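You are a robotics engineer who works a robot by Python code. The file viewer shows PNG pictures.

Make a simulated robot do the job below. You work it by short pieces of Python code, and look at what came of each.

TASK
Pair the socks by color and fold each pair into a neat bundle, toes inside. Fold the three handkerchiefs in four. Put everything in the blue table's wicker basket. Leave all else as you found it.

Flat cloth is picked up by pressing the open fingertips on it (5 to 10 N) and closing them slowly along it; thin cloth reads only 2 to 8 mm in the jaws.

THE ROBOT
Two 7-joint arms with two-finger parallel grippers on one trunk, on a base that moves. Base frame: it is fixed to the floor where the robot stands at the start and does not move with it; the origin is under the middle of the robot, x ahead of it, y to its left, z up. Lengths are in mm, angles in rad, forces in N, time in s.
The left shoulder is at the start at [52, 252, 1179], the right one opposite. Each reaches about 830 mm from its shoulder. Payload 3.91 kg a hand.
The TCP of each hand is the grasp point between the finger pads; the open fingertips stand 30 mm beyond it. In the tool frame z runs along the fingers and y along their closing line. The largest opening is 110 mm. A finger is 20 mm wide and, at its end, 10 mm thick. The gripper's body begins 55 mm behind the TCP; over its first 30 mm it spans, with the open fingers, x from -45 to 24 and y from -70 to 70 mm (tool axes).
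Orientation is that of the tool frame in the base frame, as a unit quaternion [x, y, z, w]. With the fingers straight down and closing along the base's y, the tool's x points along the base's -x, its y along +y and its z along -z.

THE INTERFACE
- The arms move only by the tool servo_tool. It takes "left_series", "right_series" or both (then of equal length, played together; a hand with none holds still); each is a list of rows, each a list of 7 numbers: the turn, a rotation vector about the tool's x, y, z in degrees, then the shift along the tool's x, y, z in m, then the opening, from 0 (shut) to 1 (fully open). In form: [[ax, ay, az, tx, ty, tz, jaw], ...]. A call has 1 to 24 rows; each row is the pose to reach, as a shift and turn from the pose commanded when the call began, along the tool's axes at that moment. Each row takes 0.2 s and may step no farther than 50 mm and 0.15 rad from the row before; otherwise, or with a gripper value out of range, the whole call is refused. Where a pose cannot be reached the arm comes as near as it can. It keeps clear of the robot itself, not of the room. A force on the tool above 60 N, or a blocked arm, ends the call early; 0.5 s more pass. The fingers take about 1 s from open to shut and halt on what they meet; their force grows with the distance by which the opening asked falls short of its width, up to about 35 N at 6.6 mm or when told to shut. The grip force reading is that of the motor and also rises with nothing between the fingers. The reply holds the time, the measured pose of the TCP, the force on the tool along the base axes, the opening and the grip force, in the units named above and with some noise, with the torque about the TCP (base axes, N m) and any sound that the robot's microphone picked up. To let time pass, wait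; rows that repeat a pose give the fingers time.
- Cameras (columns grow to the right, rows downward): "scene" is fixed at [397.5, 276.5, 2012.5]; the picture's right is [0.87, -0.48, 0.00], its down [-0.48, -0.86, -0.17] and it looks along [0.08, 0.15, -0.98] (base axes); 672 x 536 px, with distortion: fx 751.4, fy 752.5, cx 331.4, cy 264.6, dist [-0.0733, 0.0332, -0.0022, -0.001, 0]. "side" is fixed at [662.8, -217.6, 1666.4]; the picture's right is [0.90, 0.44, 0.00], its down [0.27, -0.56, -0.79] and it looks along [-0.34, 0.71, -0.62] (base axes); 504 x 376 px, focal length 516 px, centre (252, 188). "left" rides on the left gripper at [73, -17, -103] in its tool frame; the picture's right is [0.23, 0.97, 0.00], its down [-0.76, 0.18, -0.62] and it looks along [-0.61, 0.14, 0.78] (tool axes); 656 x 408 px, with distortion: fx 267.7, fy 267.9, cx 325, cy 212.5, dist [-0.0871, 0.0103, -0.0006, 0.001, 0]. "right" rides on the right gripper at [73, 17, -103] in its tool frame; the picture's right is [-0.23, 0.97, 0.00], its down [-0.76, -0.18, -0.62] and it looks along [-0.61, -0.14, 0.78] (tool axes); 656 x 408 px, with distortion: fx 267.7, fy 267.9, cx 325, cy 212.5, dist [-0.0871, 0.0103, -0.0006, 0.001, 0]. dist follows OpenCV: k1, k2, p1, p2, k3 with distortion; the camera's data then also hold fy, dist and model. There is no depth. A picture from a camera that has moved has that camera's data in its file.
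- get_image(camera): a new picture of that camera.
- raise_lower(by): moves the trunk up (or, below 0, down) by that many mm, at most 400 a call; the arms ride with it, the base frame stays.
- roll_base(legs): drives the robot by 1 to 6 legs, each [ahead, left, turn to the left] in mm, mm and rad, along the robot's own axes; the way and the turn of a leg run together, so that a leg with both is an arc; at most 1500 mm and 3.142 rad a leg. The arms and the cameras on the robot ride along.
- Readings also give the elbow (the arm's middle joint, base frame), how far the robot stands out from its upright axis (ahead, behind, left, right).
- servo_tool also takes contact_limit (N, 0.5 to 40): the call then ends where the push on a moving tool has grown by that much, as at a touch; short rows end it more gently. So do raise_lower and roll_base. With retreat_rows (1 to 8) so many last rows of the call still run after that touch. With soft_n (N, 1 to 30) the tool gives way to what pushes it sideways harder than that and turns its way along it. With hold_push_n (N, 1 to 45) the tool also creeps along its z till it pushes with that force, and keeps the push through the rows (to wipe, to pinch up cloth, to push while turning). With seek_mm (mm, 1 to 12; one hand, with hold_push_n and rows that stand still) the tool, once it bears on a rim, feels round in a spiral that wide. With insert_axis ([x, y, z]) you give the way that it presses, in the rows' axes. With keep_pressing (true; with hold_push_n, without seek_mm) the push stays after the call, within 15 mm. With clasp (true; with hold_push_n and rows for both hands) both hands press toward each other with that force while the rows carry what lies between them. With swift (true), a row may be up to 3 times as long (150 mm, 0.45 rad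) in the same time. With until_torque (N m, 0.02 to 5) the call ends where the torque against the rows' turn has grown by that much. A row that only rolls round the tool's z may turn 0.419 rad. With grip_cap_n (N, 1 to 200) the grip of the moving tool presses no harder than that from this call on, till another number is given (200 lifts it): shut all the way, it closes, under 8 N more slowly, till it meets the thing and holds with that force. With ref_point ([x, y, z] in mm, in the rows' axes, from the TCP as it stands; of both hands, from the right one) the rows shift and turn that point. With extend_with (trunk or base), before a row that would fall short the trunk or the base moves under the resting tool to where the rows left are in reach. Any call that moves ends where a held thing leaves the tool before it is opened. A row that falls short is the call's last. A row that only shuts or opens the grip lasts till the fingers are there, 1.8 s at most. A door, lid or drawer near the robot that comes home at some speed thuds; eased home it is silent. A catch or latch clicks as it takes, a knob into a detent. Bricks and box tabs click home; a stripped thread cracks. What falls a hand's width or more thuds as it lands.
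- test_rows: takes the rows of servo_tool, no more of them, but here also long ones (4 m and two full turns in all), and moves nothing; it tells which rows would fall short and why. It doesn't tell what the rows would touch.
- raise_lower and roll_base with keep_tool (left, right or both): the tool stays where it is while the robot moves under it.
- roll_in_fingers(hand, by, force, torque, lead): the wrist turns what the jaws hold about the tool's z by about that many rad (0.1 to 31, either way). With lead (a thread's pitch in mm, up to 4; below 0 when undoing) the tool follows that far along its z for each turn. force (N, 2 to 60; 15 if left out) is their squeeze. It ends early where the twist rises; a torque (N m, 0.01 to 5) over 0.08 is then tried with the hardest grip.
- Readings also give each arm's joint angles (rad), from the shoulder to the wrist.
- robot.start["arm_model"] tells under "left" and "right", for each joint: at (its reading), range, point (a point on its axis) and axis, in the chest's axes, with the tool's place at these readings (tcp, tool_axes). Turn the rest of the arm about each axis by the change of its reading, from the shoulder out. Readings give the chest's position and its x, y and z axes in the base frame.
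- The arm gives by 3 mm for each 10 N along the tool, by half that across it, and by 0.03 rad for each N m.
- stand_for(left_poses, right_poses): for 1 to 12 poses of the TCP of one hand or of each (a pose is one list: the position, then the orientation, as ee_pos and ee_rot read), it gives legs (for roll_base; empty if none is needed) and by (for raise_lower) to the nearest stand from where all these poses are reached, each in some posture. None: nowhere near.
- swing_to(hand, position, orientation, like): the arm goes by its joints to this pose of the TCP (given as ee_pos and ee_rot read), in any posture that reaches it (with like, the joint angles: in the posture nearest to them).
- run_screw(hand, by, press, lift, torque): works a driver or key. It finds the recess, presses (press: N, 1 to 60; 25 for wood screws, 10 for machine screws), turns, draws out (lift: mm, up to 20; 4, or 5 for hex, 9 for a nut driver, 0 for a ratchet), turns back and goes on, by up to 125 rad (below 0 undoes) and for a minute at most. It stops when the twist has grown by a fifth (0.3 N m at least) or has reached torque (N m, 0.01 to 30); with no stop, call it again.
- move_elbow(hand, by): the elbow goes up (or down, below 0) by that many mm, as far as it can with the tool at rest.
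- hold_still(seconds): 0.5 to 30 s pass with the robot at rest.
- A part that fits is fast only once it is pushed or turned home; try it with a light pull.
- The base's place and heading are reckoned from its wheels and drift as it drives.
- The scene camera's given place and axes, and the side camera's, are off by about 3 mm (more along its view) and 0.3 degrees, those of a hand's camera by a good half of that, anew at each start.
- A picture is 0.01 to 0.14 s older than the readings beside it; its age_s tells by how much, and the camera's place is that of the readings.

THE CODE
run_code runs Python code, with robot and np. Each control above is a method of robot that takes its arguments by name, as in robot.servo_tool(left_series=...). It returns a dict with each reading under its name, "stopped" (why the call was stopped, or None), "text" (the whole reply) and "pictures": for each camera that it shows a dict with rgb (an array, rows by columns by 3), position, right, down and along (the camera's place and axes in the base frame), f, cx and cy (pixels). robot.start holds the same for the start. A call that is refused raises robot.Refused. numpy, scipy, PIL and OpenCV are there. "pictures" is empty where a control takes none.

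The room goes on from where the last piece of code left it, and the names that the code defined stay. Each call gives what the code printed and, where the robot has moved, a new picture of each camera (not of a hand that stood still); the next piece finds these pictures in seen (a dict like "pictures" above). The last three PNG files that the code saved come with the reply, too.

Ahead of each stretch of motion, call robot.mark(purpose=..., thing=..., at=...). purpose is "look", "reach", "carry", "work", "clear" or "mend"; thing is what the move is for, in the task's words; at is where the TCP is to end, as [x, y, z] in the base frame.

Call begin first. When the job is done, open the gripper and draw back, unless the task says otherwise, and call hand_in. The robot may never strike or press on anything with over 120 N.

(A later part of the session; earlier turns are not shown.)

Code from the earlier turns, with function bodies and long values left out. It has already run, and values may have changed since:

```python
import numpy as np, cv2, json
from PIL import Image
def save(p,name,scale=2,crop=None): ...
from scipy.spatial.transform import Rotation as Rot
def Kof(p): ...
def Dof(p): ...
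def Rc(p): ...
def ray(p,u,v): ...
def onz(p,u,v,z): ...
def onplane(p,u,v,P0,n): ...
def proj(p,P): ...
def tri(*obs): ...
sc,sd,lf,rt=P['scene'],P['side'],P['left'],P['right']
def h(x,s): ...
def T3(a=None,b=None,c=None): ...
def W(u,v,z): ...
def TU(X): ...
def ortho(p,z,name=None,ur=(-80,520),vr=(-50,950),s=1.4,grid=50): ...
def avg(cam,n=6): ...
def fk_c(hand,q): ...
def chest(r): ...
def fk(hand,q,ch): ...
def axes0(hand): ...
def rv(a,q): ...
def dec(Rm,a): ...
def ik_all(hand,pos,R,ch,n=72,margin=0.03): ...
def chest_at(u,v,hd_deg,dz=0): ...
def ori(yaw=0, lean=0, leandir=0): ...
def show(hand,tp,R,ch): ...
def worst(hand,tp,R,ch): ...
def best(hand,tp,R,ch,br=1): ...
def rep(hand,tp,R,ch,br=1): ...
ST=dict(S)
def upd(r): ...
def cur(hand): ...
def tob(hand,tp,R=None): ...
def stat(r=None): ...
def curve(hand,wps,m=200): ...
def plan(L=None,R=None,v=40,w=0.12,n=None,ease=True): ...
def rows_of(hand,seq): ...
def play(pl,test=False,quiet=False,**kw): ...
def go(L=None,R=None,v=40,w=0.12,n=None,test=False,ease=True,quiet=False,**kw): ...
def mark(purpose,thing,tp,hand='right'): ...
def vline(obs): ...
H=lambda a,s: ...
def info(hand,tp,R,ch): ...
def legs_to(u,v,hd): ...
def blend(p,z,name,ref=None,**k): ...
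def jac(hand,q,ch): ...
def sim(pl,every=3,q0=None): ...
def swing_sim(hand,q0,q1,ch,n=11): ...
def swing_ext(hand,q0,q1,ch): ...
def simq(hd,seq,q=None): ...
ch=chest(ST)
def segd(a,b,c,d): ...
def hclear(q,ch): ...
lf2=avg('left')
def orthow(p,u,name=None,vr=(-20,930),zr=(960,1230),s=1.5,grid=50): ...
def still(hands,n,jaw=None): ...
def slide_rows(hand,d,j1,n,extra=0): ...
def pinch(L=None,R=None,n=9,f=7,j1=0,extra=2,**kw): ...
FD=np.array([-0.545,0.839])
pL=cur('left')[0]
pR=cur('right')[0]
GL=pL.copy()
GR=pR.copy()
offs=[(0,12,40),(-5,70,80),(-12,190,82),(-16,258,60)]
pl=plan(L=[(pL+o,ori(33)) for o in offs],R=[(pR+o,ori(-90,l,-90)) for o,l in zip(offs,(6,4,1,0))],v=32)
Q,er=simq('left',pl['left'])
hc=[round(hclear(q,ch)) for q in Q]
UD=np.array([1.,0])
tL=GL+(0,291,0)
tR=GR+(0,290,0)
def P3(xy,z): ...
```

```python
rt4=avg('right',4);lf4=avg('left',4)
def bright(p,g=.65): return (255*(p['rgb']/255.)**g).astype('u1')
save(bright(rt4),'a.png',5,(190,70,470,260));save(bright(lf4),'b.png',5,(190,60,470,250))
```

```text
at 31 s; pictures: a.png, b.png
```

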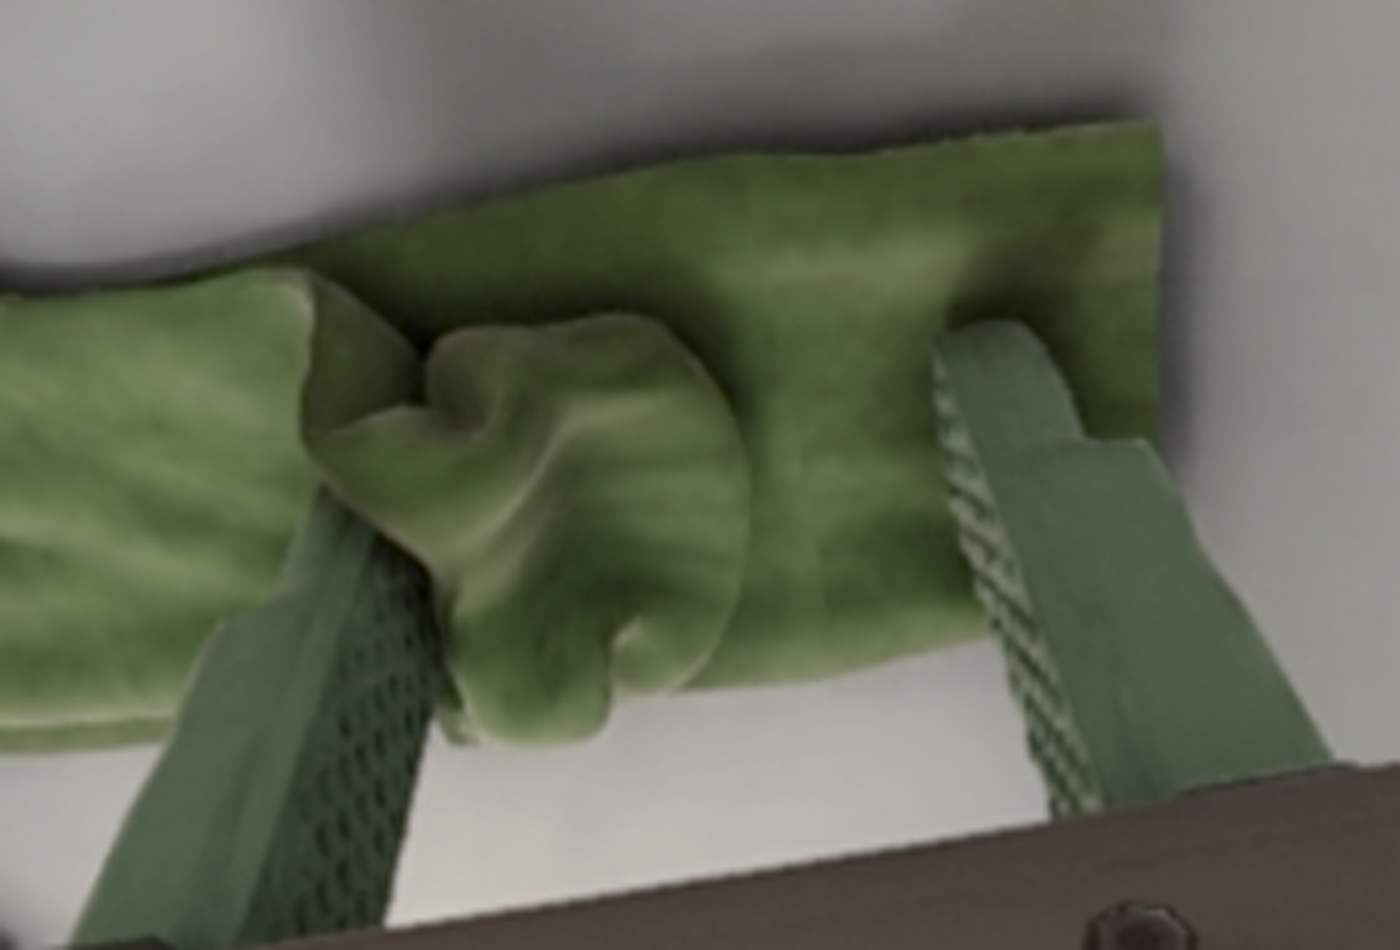

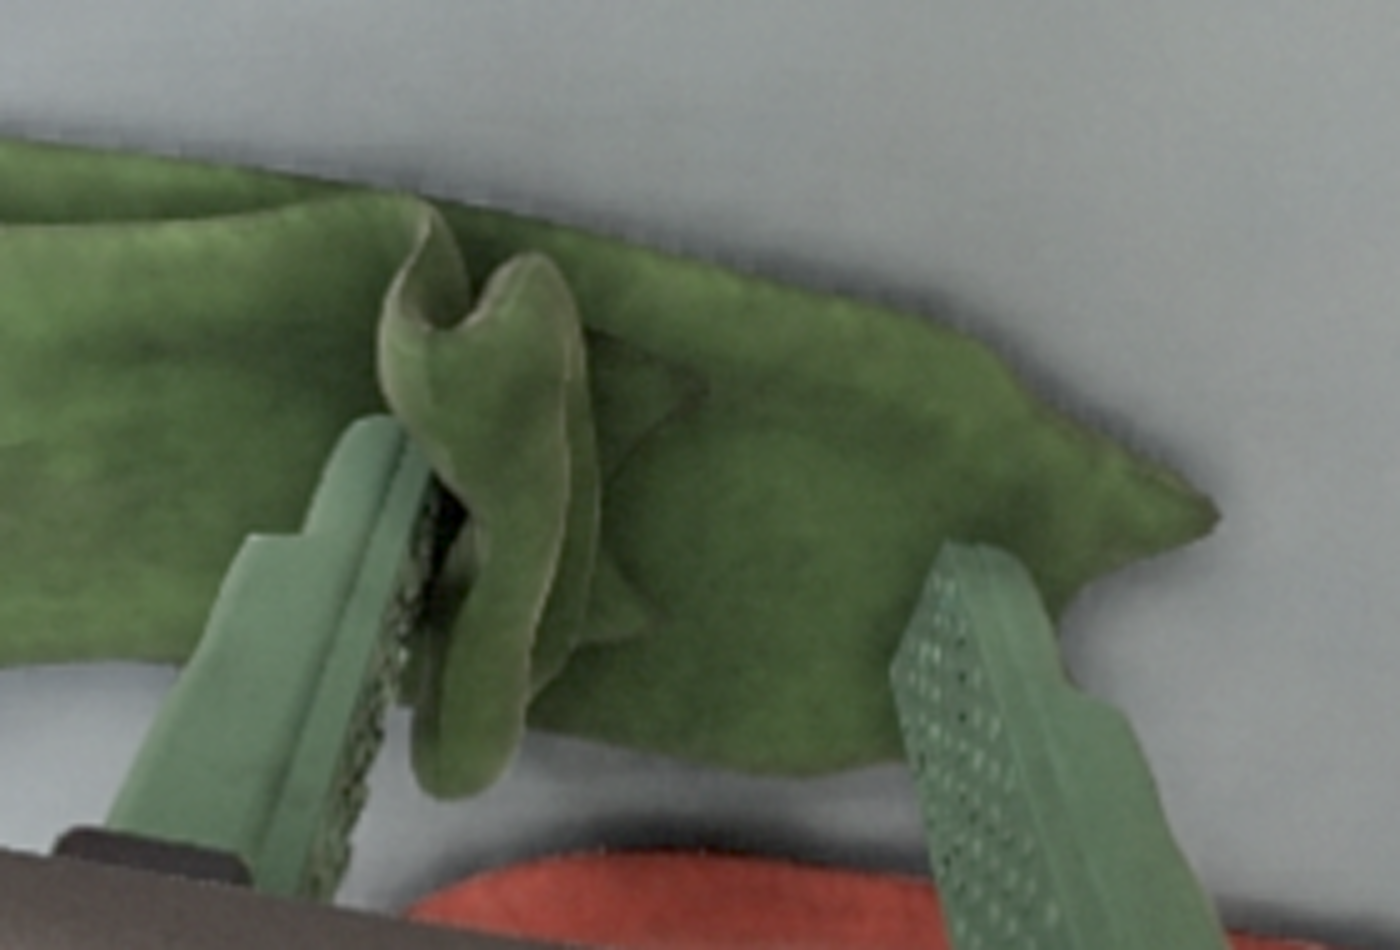

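```python
def tool_pt(p,hand,u,v,z):
    X=onz(p,u,v,z);R=Rot.from_quat(ST[hand+'_ee_rot']).as_matrix();return (R.T@(X-ST[hand+'_ee_pos'])).round(1),TU(X).round(1)
for n,(a,b) in dict(horn1=(710,385),horn2=(655,628),notch=(600,490),wall=(585,340),lowhorn=(1220,515),lownotch=(1060,620),fin=(385,418)).items(): print(n,*tool_pt(lf4,'left',190+h(a,5),60+h(b,5),806))
for n,(a,b) in dict(lump=(748,480),lumpL=(630,315),lumpR=(690,688),c1=(1160,122),fin=(985,322)).items(): print(n,*tool_pt(rt4,'right',190+h(a,5),70+h(b,5),810))
```

```text
horn1 [18.  -1.6 29.9] [ 94.  664.4 806. ]
horn2 [-12.5  -0.7  29.9] [119.  681.8 806. ]
notch [  3.6 -10.4  29.9] [110.9 664.9 806. ]
wall [ 19.8 -15.2  30. ] [ 99.9 652.  806. ]
lowhorn [16.7 57.4 29.9] [ 62.9 714.5 806. ]
lownotch [-0.5 45.3 29.8] [ 83.9 713.7 806. ]
fin [  6.8 -34.2  30. ] [121.2 643.2 806. ]
lump [ 1.7  8.8 26.3] [290.9 581.4 810. ]
lumpL [22.9  0.9 26.4] [283.  602.6 810. ]
lumpR [-24.8  -3.8  26.5] [278.4 554.8 810. ]
c1 [30.6 53.8 25.6] [336.  610.3 810. ]
fin [14.3 35.8 25.9] [317.9 594.  810. ]
at 31 s; pictures: none, as the robot has not moved
```

```python
p=cur('left')[0];mark('mend','green sock toe',p,'left')
r=go(L=[(p+(0,0,7),None,56),(P3(p[:2]-FD*24,843),None,8)],n=7,quiet=True)
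r=upd(robot.servo_tool(**still(('left',),5),hold_push_n=7));stat(r);lf5=r['pictures']['left']
r=pinch(L=FD*26,n=8,f=7,j1=60,extra=1)
save(bright(lf5),'a.png',5,(190,60,470,250));save(bright(r['pictures']['left']),'b.png',5,(190,60,470,250))
```

```text
t 34.7 stopped None
  left [121.1 655.6 836. ] F [-0.6, 0.2, 6.4] w 6.7 g 0.5 el [-160.  778. 1060.] q [ 1.58  0.25 -1.51  1.44 -1.93  1.49 -2.06]
  right [282.8 579.5 836.4] F [-0.7, 0.0, 1.7] w 55.9 g 0.2 el [ 258.  287. 1118.] q [ 1.78  0.35 -1.77  1.22 -1.63  1.28  0.  ]
  # left joints allow a turn about the tool's z of: [0.873, -5.585]
Traceback (most recent call last):
  File "code34", line 4, in <module>
    r=upd(robot.servo_tool(**still(('left',),5),hold_push_n=7));stat(r);lf5=r['pictures']['left']
                                                                            ~~~~~~~~~~~~~^^^^^^^^
KeyError: 'left'
at 35 s; pictures: scene, left, side
```

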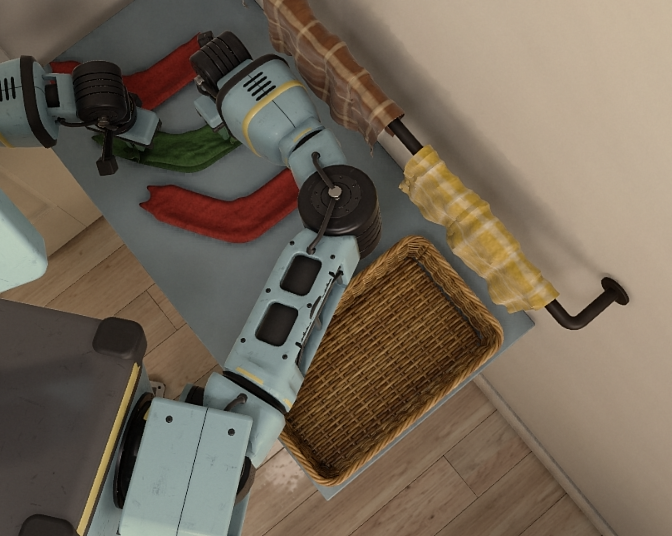

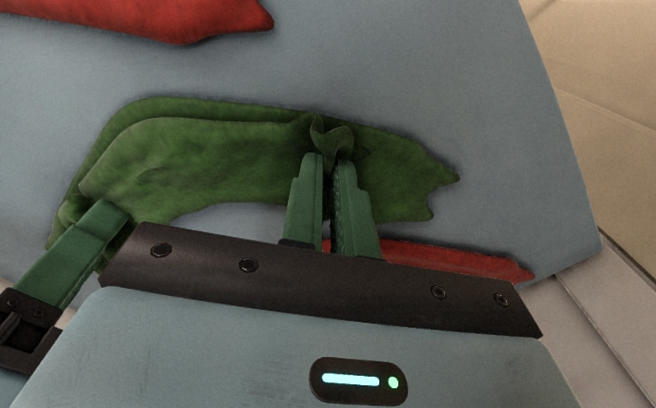

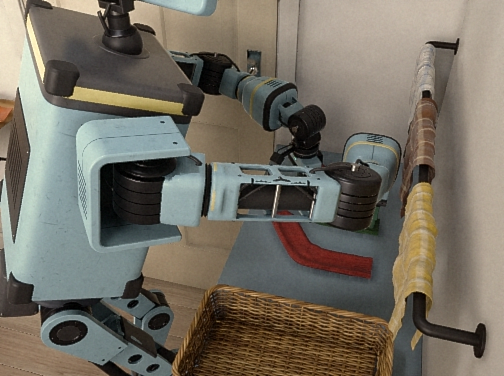

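```python
lf5=seen['left']
r=pinch(L=FD*26,n=8,f=7,j1=60,extra=1)
lf6=avg('left',3)
save(bright(lf5),'a.png',5,(190,60,470,250));save(bright(lf6),'b.png',5,(190,60,470,250))
```

```text
t 36.9 stopped None
  left [108.7 675.8 834.6] F [-0.3, -1.3, 7.4] w 60.0 g 1.1 el [-177.  792. 1061.] q [ 1.58  0.32 -1.5   1.48 -1.92  1.48 -2.1 ]
  right [282.7 579.4 836.7] F [-0.8, -0.1, 1.5] w 55.9 g 0.1 el [ 258.  287. 1118.] q [ 1.78  0.35 -1.77  1.22 -1.63  1.28  0.  ]
  # left joints allow a turn about the tool's z of: [0.873, -5.585]
at 37 s; pictures: scene, left, side, a.png, b.png
```

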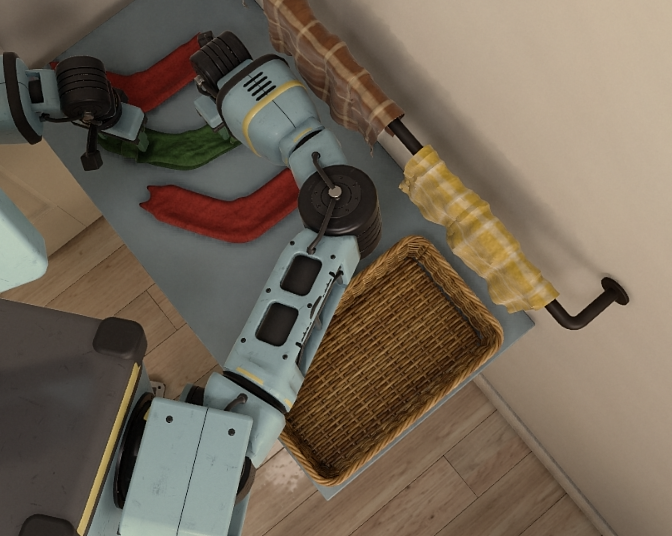

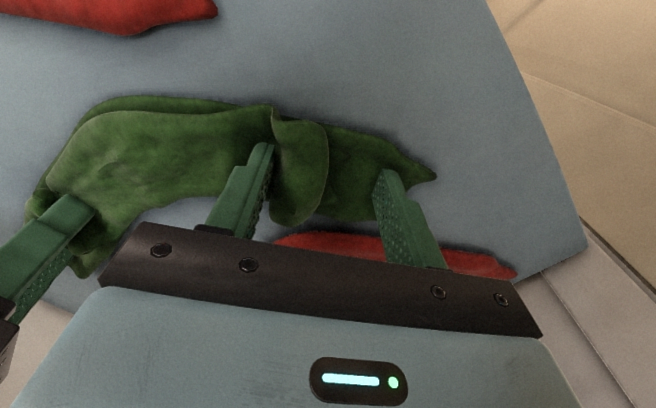

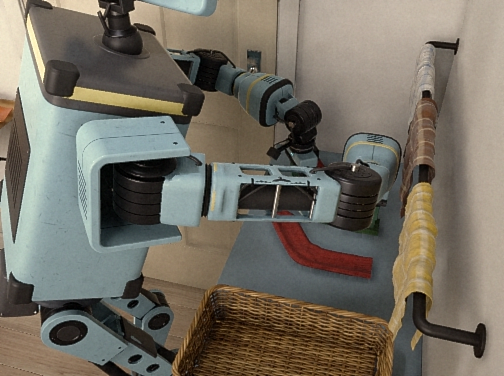

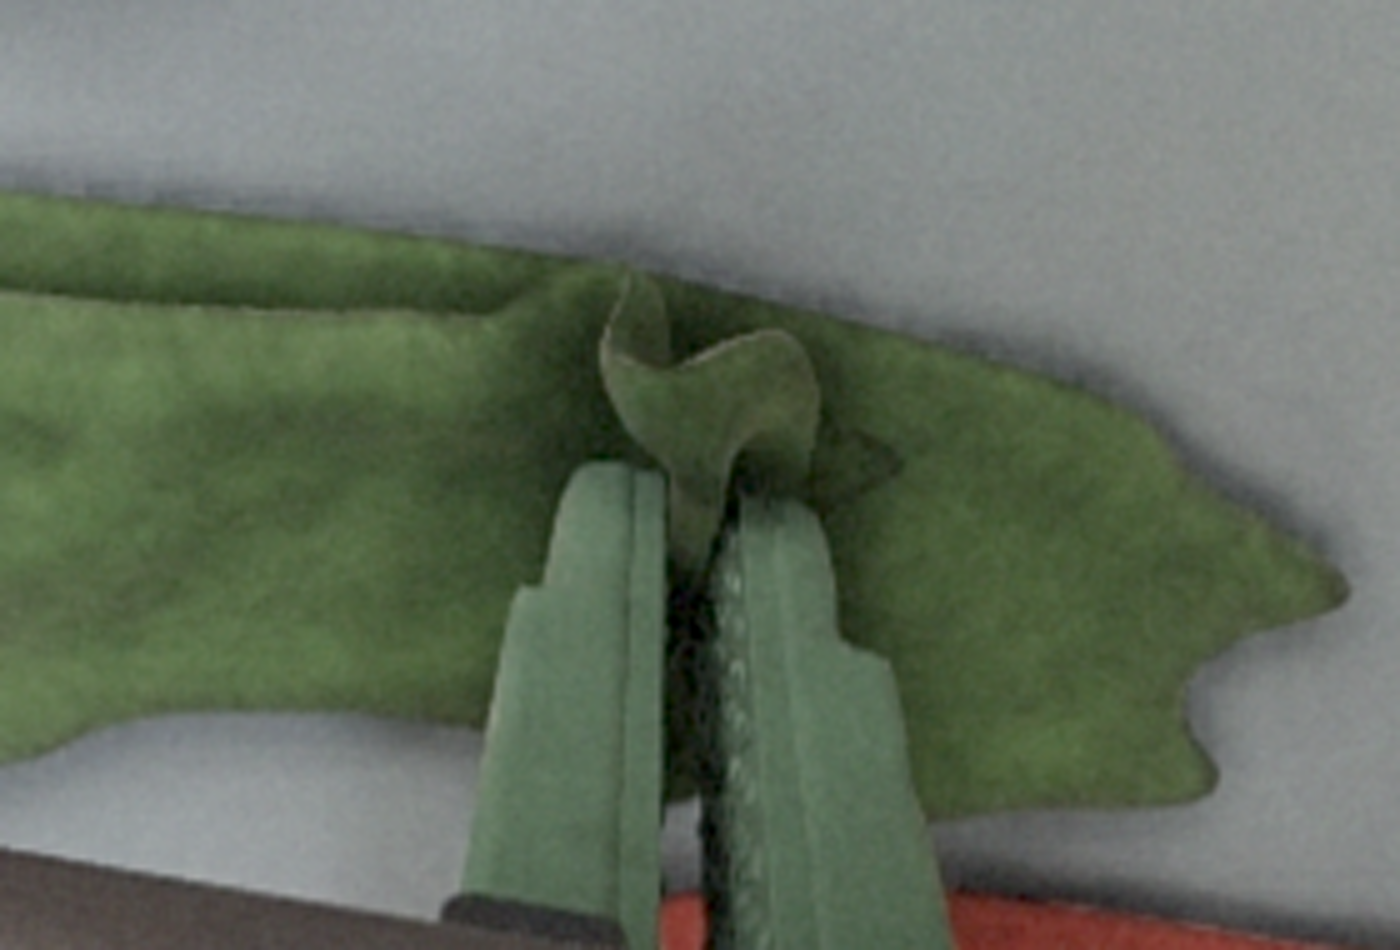

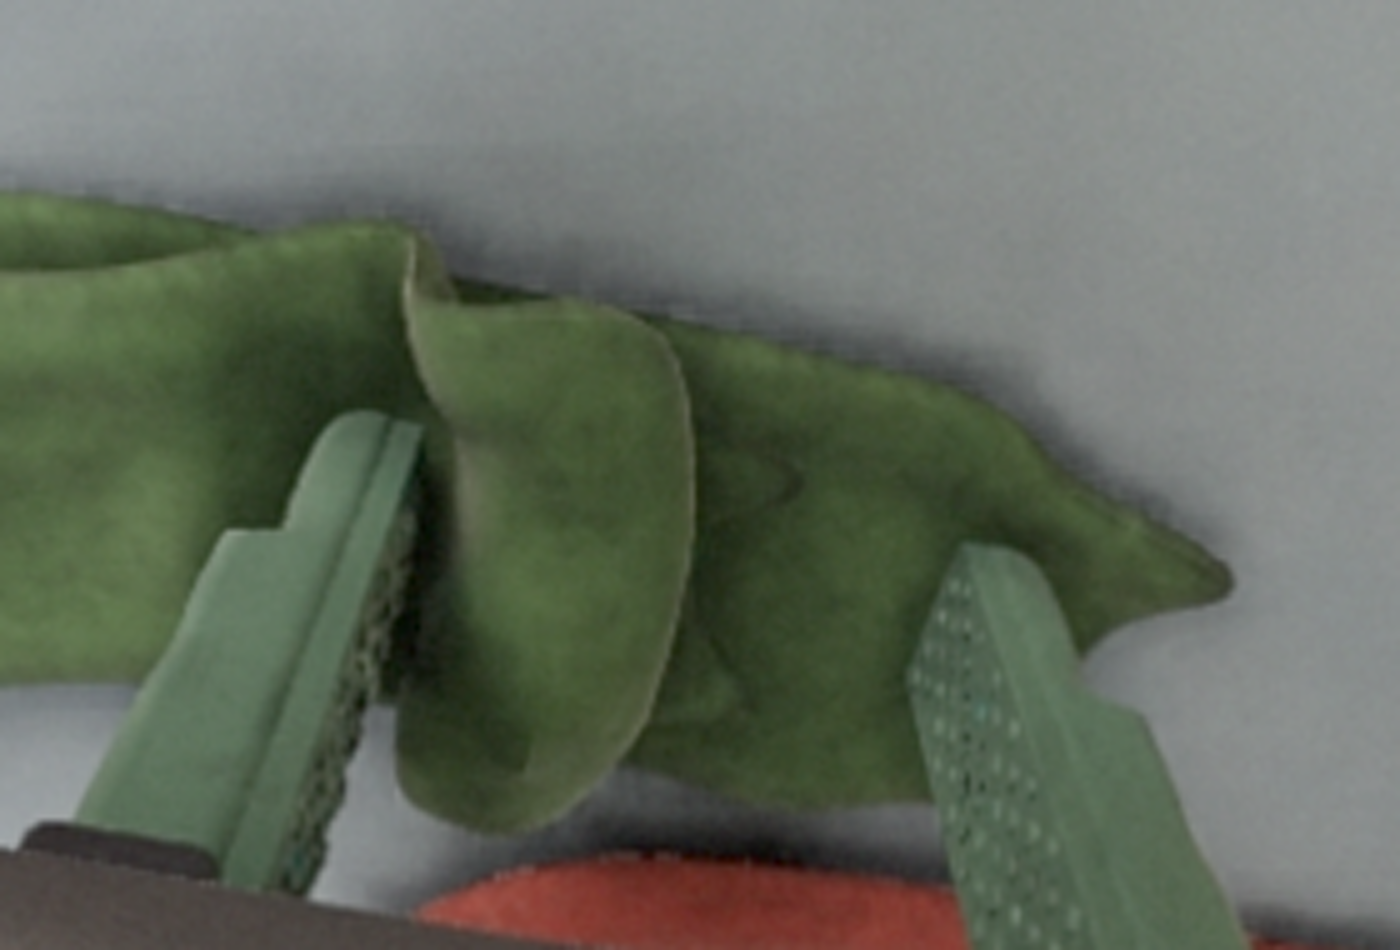

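```python
p=cur('left')[0]
r=go(L=[(p+(0,0,8),None,60),(P3(p[:2]-FD*25,843),None,9)],n=7,quiet=True)
r=upd(robot.servo_tool(**still(('left',),5),hold_push_n=5));lf5=avg('left',1)
r=pinch(L=FD*25,n=9,f=5,j1=58,extra=0)
lf6=avg('left',3)
save(bright(lf5),'a.png',5,(190,60,470,250));save(bright(lf6),'b.png',5,(190,60,470,250))
```

```text
t 42.5 stopped None
  left [108.6 675.7 835. ] F [1.2, -0.9, 5.3] w 58.3 g 0.6 el [-175.  792. 1062.] q [ 1.58  0.32 -1.51  1.48 -1.92  1.48 -2.09]
  right [282.9 579.5 836.6] F [-0.8, 0.0, 1.2] w 55.9 g 0.2 el [ 258.  287. 1118.] q [ 1.78  0.35 -1.77  1.22 -1.63  1.28  0.  ]
  # left joints allow a turn about the tool's z of: [0.873, -5.585]
at 42 s; pictures: scene, side, a.png, b.png
```

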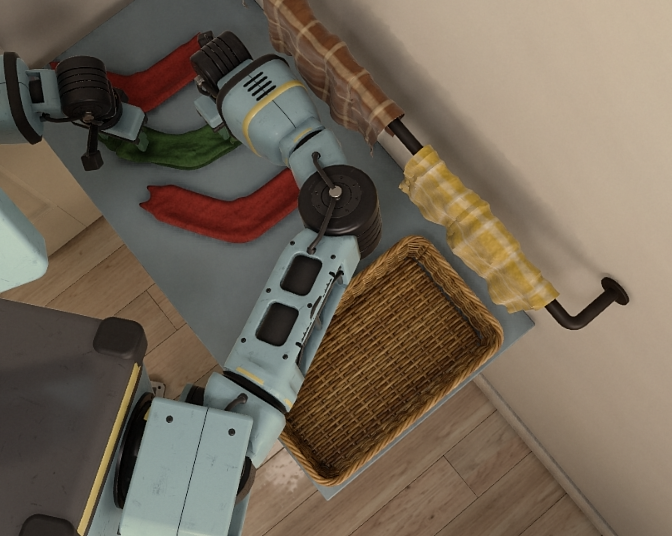

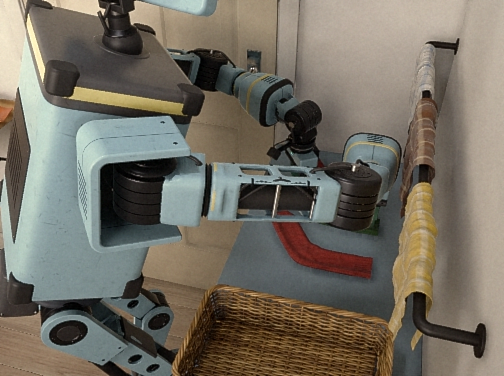

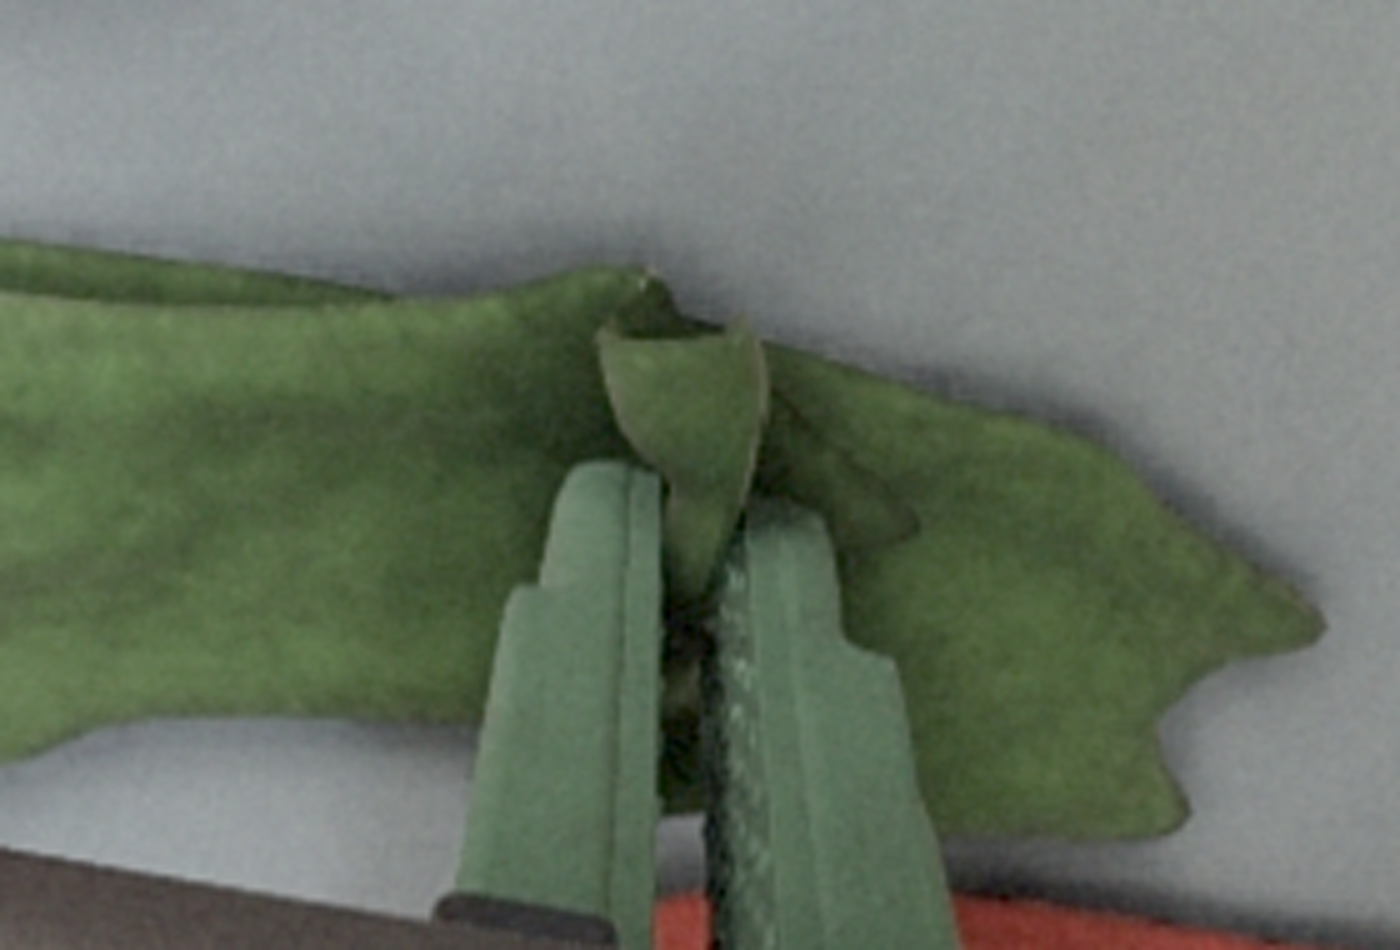

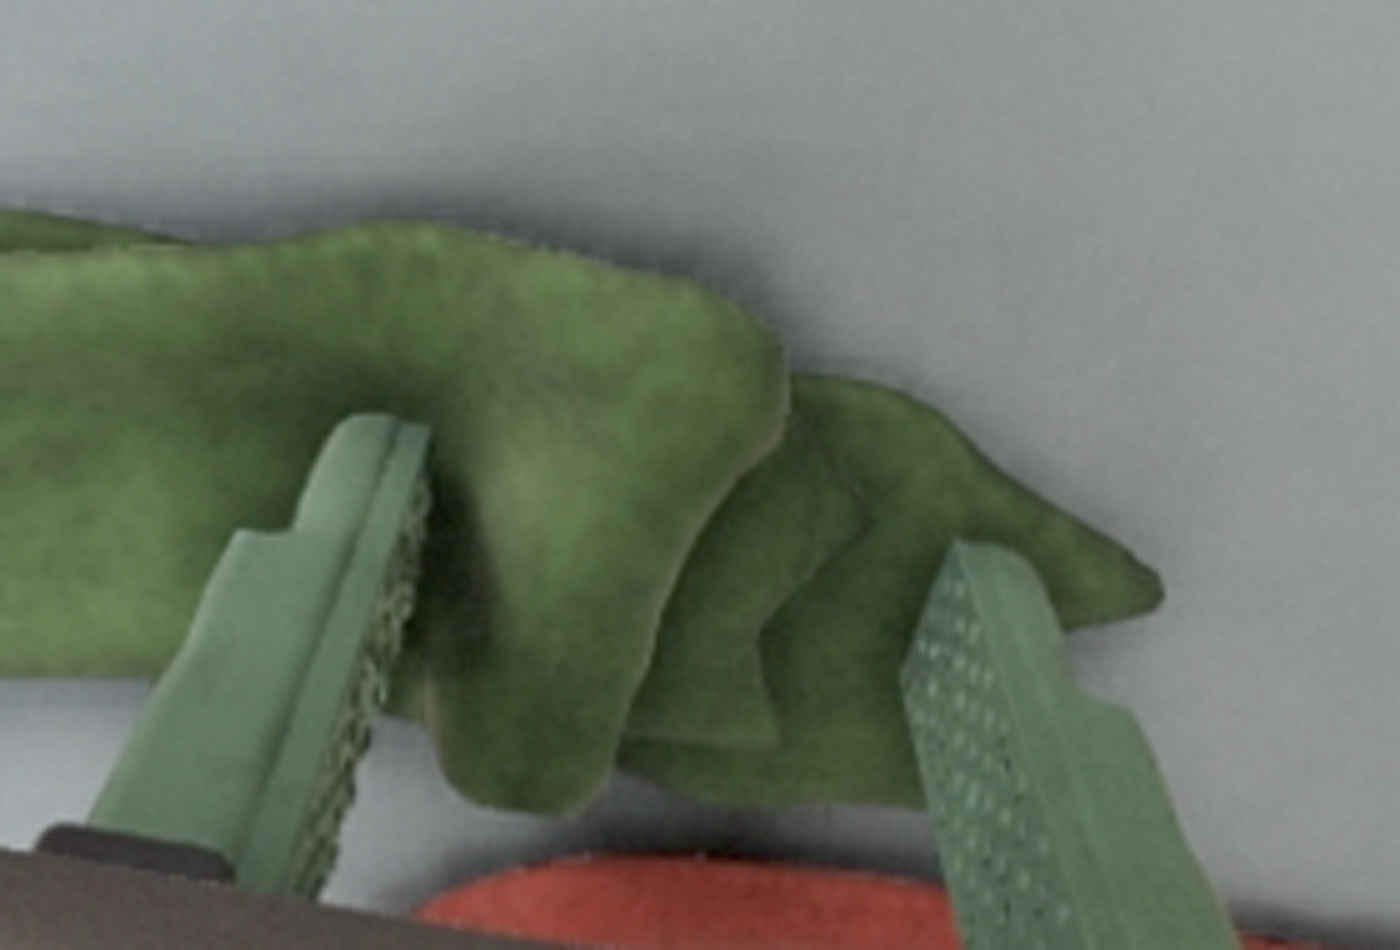

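```python
print('corner',vline([(sd,H((1400,10),3),H((1335,280),3)),(lf2,(345,253),(356,236))]))
ch=chest(ST);pL=cur('left')[0];pR=cur('right')[0]
RL=ori(40,15,40);RR=ori(-90,22,90)
wayL=[(pL+(0,0,40),None,56),((112,770,890),ori(38,10,40),42),((111,815,858),RL,36)]
wayR=[(pR+(0,0,40),None,56),((298,670,890),ori(-90,15,90),40),((315,723,858),RR,32)]
pl=plan(L=wayL,R=wayR,v=30);play(pl,test=True);sim(pl,3)
qs=[x for x in ik_all('left',ST['left_ee_pos'],Rot.from_quat(ST['left_ee_rot']).as_matrix(),ch,72) if x[0][5]>0]
for zt in (1060,1150,1200):
    q=min(qs,key=lambda x:abs(x[1][2]-zt))[0];Q,er=simq('left',pl['left'],q);print(zt,[round(hclear(x,ch)) for x in Q],TU(fk('left',Q[-1],ch)[2][3]).round(),Q[-1].round(2))
```

```text
corner [440. 893.   0.]
8 rows: every row is in reach
left 0 [109. 676. 855.] err 0.0 el [-174.  797. 1079.] wr [ 108.  676. 1045.] [ 1.64  0.33 -1.53  1.51 -1.87  1.49 -2.07]
left 3 [111. 736. 888.] err 0.0 el [-195.  822. 1118.] wr [  93.  722. 1077.] [ 1.76  0.43 -1.6   1.54 -1.85  1.4  -2.06]
left 6 [111. 808. 867.] err 0.0 el [-220.  836. 1118.] wr [  76.  778. 1051.] [ 1.76  0.51 -1.66  1.47 -1.94  1.24 -2.1 ]
left 7 [111. 815. 858.] err 0.0 el [-222.  836. 1115.] wr [  73.  783. 1042.] [ 1.76  0.52 -1.68  1.46 -1.96  1.2  -2.1 ]
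right 0 [283. 579. 857.] err 0.0 el [ 261.  283. 1127.] wr [ 285.  580. 1047.] [ 1.81  0.37 -1.75  1.25 -1.62  1.31  0.02]
right 3 [292. 636. 889.] err 0.0 el [ 253.  301. 1130.] wr [ 292.  602. 1076.] [ 1.81  0.31 -1.65  1.15 -1.64  1.22 -0.03]
right 6 [311. 714. 867.] err 0.0 el [ 206.  362. 1103.] wr [ 311.  646. 1044.] [ 1.73  0.08 -1.56  0.69 -1.61  1.04 -0.29]
right 7 [315. 723. 858.] err 0.0 el [ 192.  376. 1098.] wr [ 315.  652. 1034.] [ 1.71  0.02 -1.53  0.56 -1.6   1.02 -0.37]
1060 [78, 85, 89, 94, 96, 89, 77, 70] [-223.  835. 1109.] [ 1.73  0.52 -1.64  1.46 -1.98  1.22 -2.11]
1150 [137, 144, 141, 131, 121, 107, 92, 83] [-214.  837. 1140.] [ 1.85  0.5  -1.83  1.46 -1.87  1.11 -2.07]
1200 [172, 175, 166, 151, 136, 119, 101, 91] [-208.  835. 1157.] [ 1.92  0.48 -1.94  1.46 -1.81  1.05 -2.04]
at 42 s; pictures: scene, side
```

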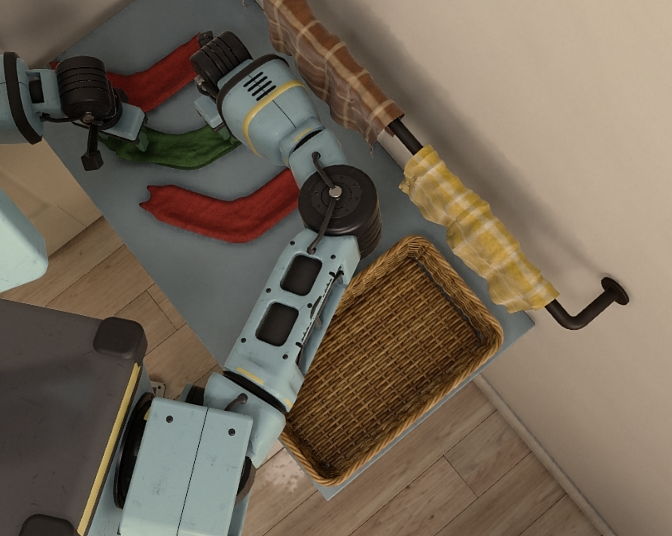

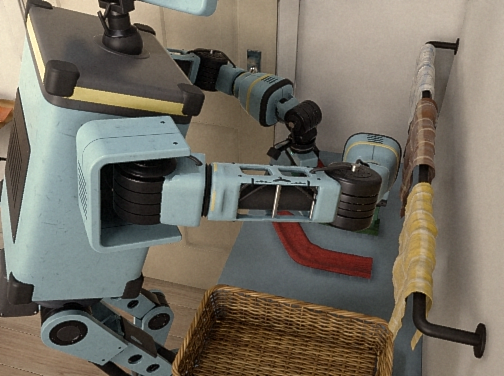

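```python
mark('reach','red sock',(120,801,858),'left')
r=go(L=[(pL+(0,0,35),None,56)],R=[(pR+(0,0,35),None,56)],n=3,quiet=True)
r=upd(robot.move_elbow(hand='left',by=100));stat(r)
RL=ori(45,3,45)
wayL=[((115,750,888),ori(40,2,40),42),((120,801,860),RL,36)]
wayR=[((298,665,890),ori(-90,15,90),40),((315,723,860),RR,32)]
pl=plan(L=wayL,R=wayR,v=30);play(pl,test=True);Q,er=simq('left',pl['left']);hc=[round(hclear(x,ch)) for x in Q];vm=max(TU(fk('left',x,ch)[2][3])[1] for x in Q);print(hc,vm,Q[-1].round(2))
if min(hc)>90 and vm<825:
    r=play(pl);lf7=avg('left',2);rt7=avg('right',2)
    k=dict(ur=(0,400),vr=(620,940),s=2.2,grid=20)
    blend(lf7,804,'a.png',**k);blend(rt7,804,'b.png',**k)
    a=np.array(Image.open('a.png'));b=np.array(Image.open('b.png'));Image.fromarray(np.hstack([a,b])).save('a.png');import os;os.remove('b.png')
```

```text
t 45.0 stopped None
  left [107.9 677.  868. ] F [0.5, 0.1, -0.5] w 55.2 g 0.1 el [-149.  798. 1177.] q [ 1.99  0.27 -1.98  1.52 -1.52  1.17 -2.02]
  right [283.4 579.5 871.5] F [-0.5, -0.4, -0.3] w 55.9 g 0.1 el [ 264.  281. 1136.] q [ 1.84  0.38 -1.74  1.27 -1.6   1.33  0.03]
7 rows: every row is in reach
[148, 142, 135, 127, 115, 103, 96] 819.2603801266548 [ 1.86  0.39 -1.81  1.25 -1.62  1.25 -2.16]
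t 46.9 stopped None
  left [119.6 801.9 858.9] F [0.3, 0.5, -0.7] w 37.2 g 0.0 el [-174.  816. 1161.] q [ 1.94  0.36 -1.96  1.25 -1.5   1.15 -2.16]
  right [314.5 723.4 859.8] F [-0.3, -0.7, 0.0] w 33.1 g 0.0 el [ 193.  377. 1101.] q [ 1.72  0.02 -1.57  0.57 -1.57  1.01 -0.37]
  # left joints allow a turn about the tool's z of: [0.698, -5.236]
  # right joints allow a turn about the tool's z of: [3.316, -2.618]
at 47 s; pictures: scene, right, left, side, a.png
```

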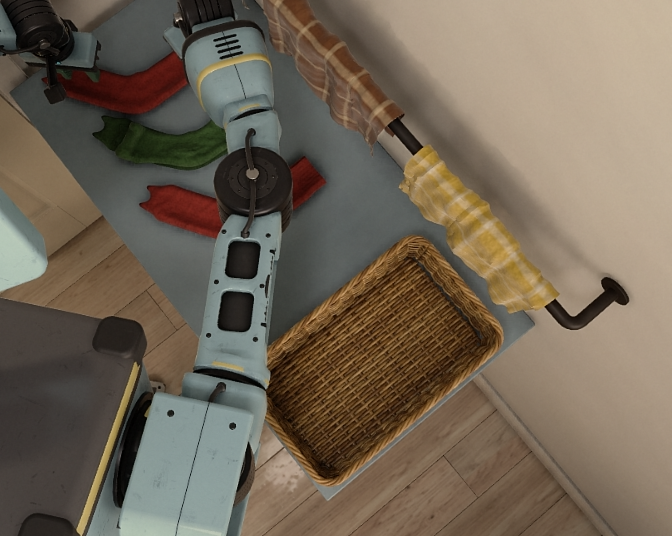

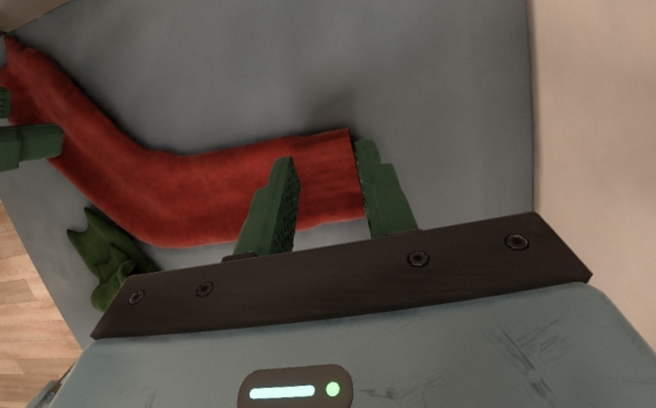

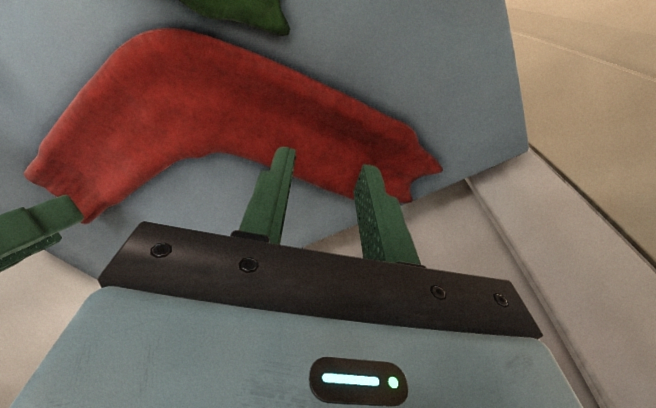

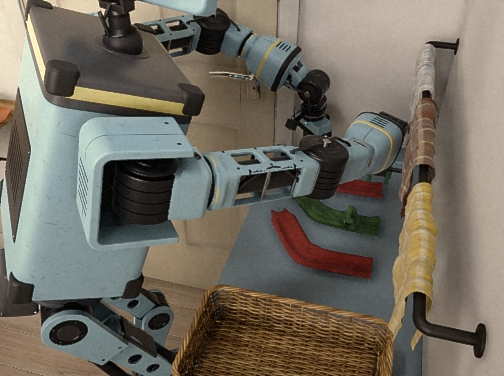

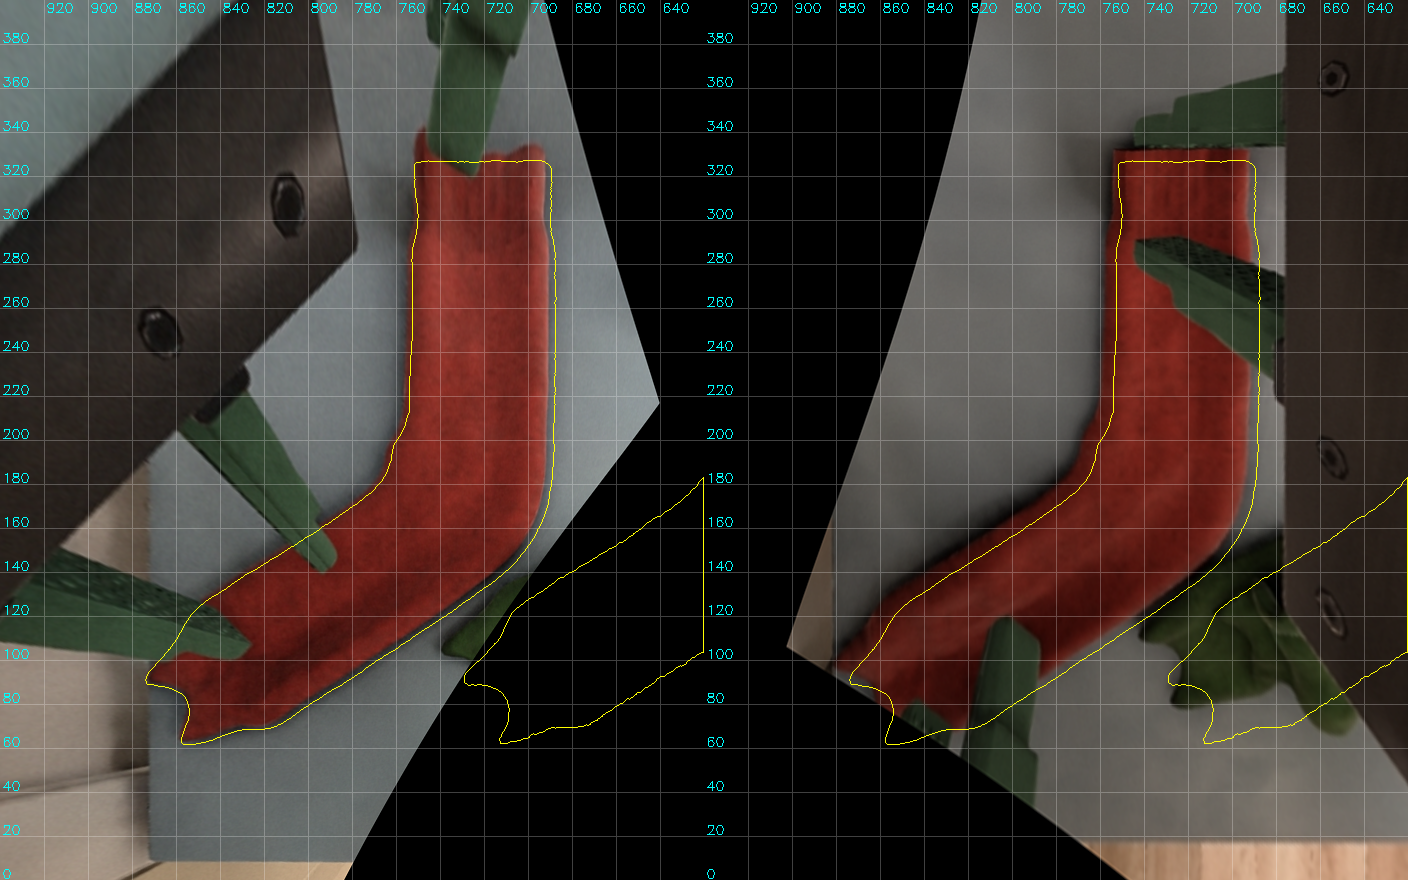

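```python
def tilt(R,deg): return R@rv([1,0,0],np.radians(deg))
RR2=tilt(RR,4)
r=go(L=[((119,800,838),RL,36)],R=[((318.5,716,839),RR2,34)],n=3,quiet=True)
r=upd(robot.servo_tool(**still(('left','right'),3),hold_push_n=6));stat(r)
D45=np.array([-0.707,0.707])
r=pinch(L=-D45*14,R=(-13,0),n=7,f=6,extra=2)
save(bright(avg('right',2)),'a.png',5,(190,70,470,260))
```

```text
t 49.3 stopped None
  left [119.6 799.5 832.9] F [-0.1, 0.4, 5.7] w 36.2 g 0.0 el [-169.  810. 1145.] q [ 1.89  0.34 -1.97  1.21 -1.52  1.12 -2.17]
  right [317.8 718.3 833.7] F [-1.5, -0.2, 3.7] w 32.9 g 0.1 el [ 155.  407. 1090.] q [ 1.67 -0.13 -1.48  0.21 -1.46  1.04 -0.66]
  # left joints allow a turn about the tool's z of: [0.698, -5.236]
  # right joints allow a turn about the tool's z of: [3.665, -2.269]
t 51.3 stopped None
  left [129.3 790.4 832.6] F [-1.6, 1.0, 6.5] w 4.1 g 5.9 el [-160.  804. 1143.] q [ 1.88  0.3  -1.96  1.18 -1.52  1.13 -2.16]
  right [306.3 718.9 834.1] F [0.7, 0.7, 5.9] w 3.6 g 10.3 el [ 184.  379. 1085.] q [ 1.67 -0.   -1.52  0.49 -1.52  1.   -0.47]
  # left joints allow a turn about the tool's z of: [0.698, -5.236]
  # right joints allow a turn about the tool's z of: [3.491, -2.443]
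at 51 s; pictures: scene, right, left, side, a.png
```

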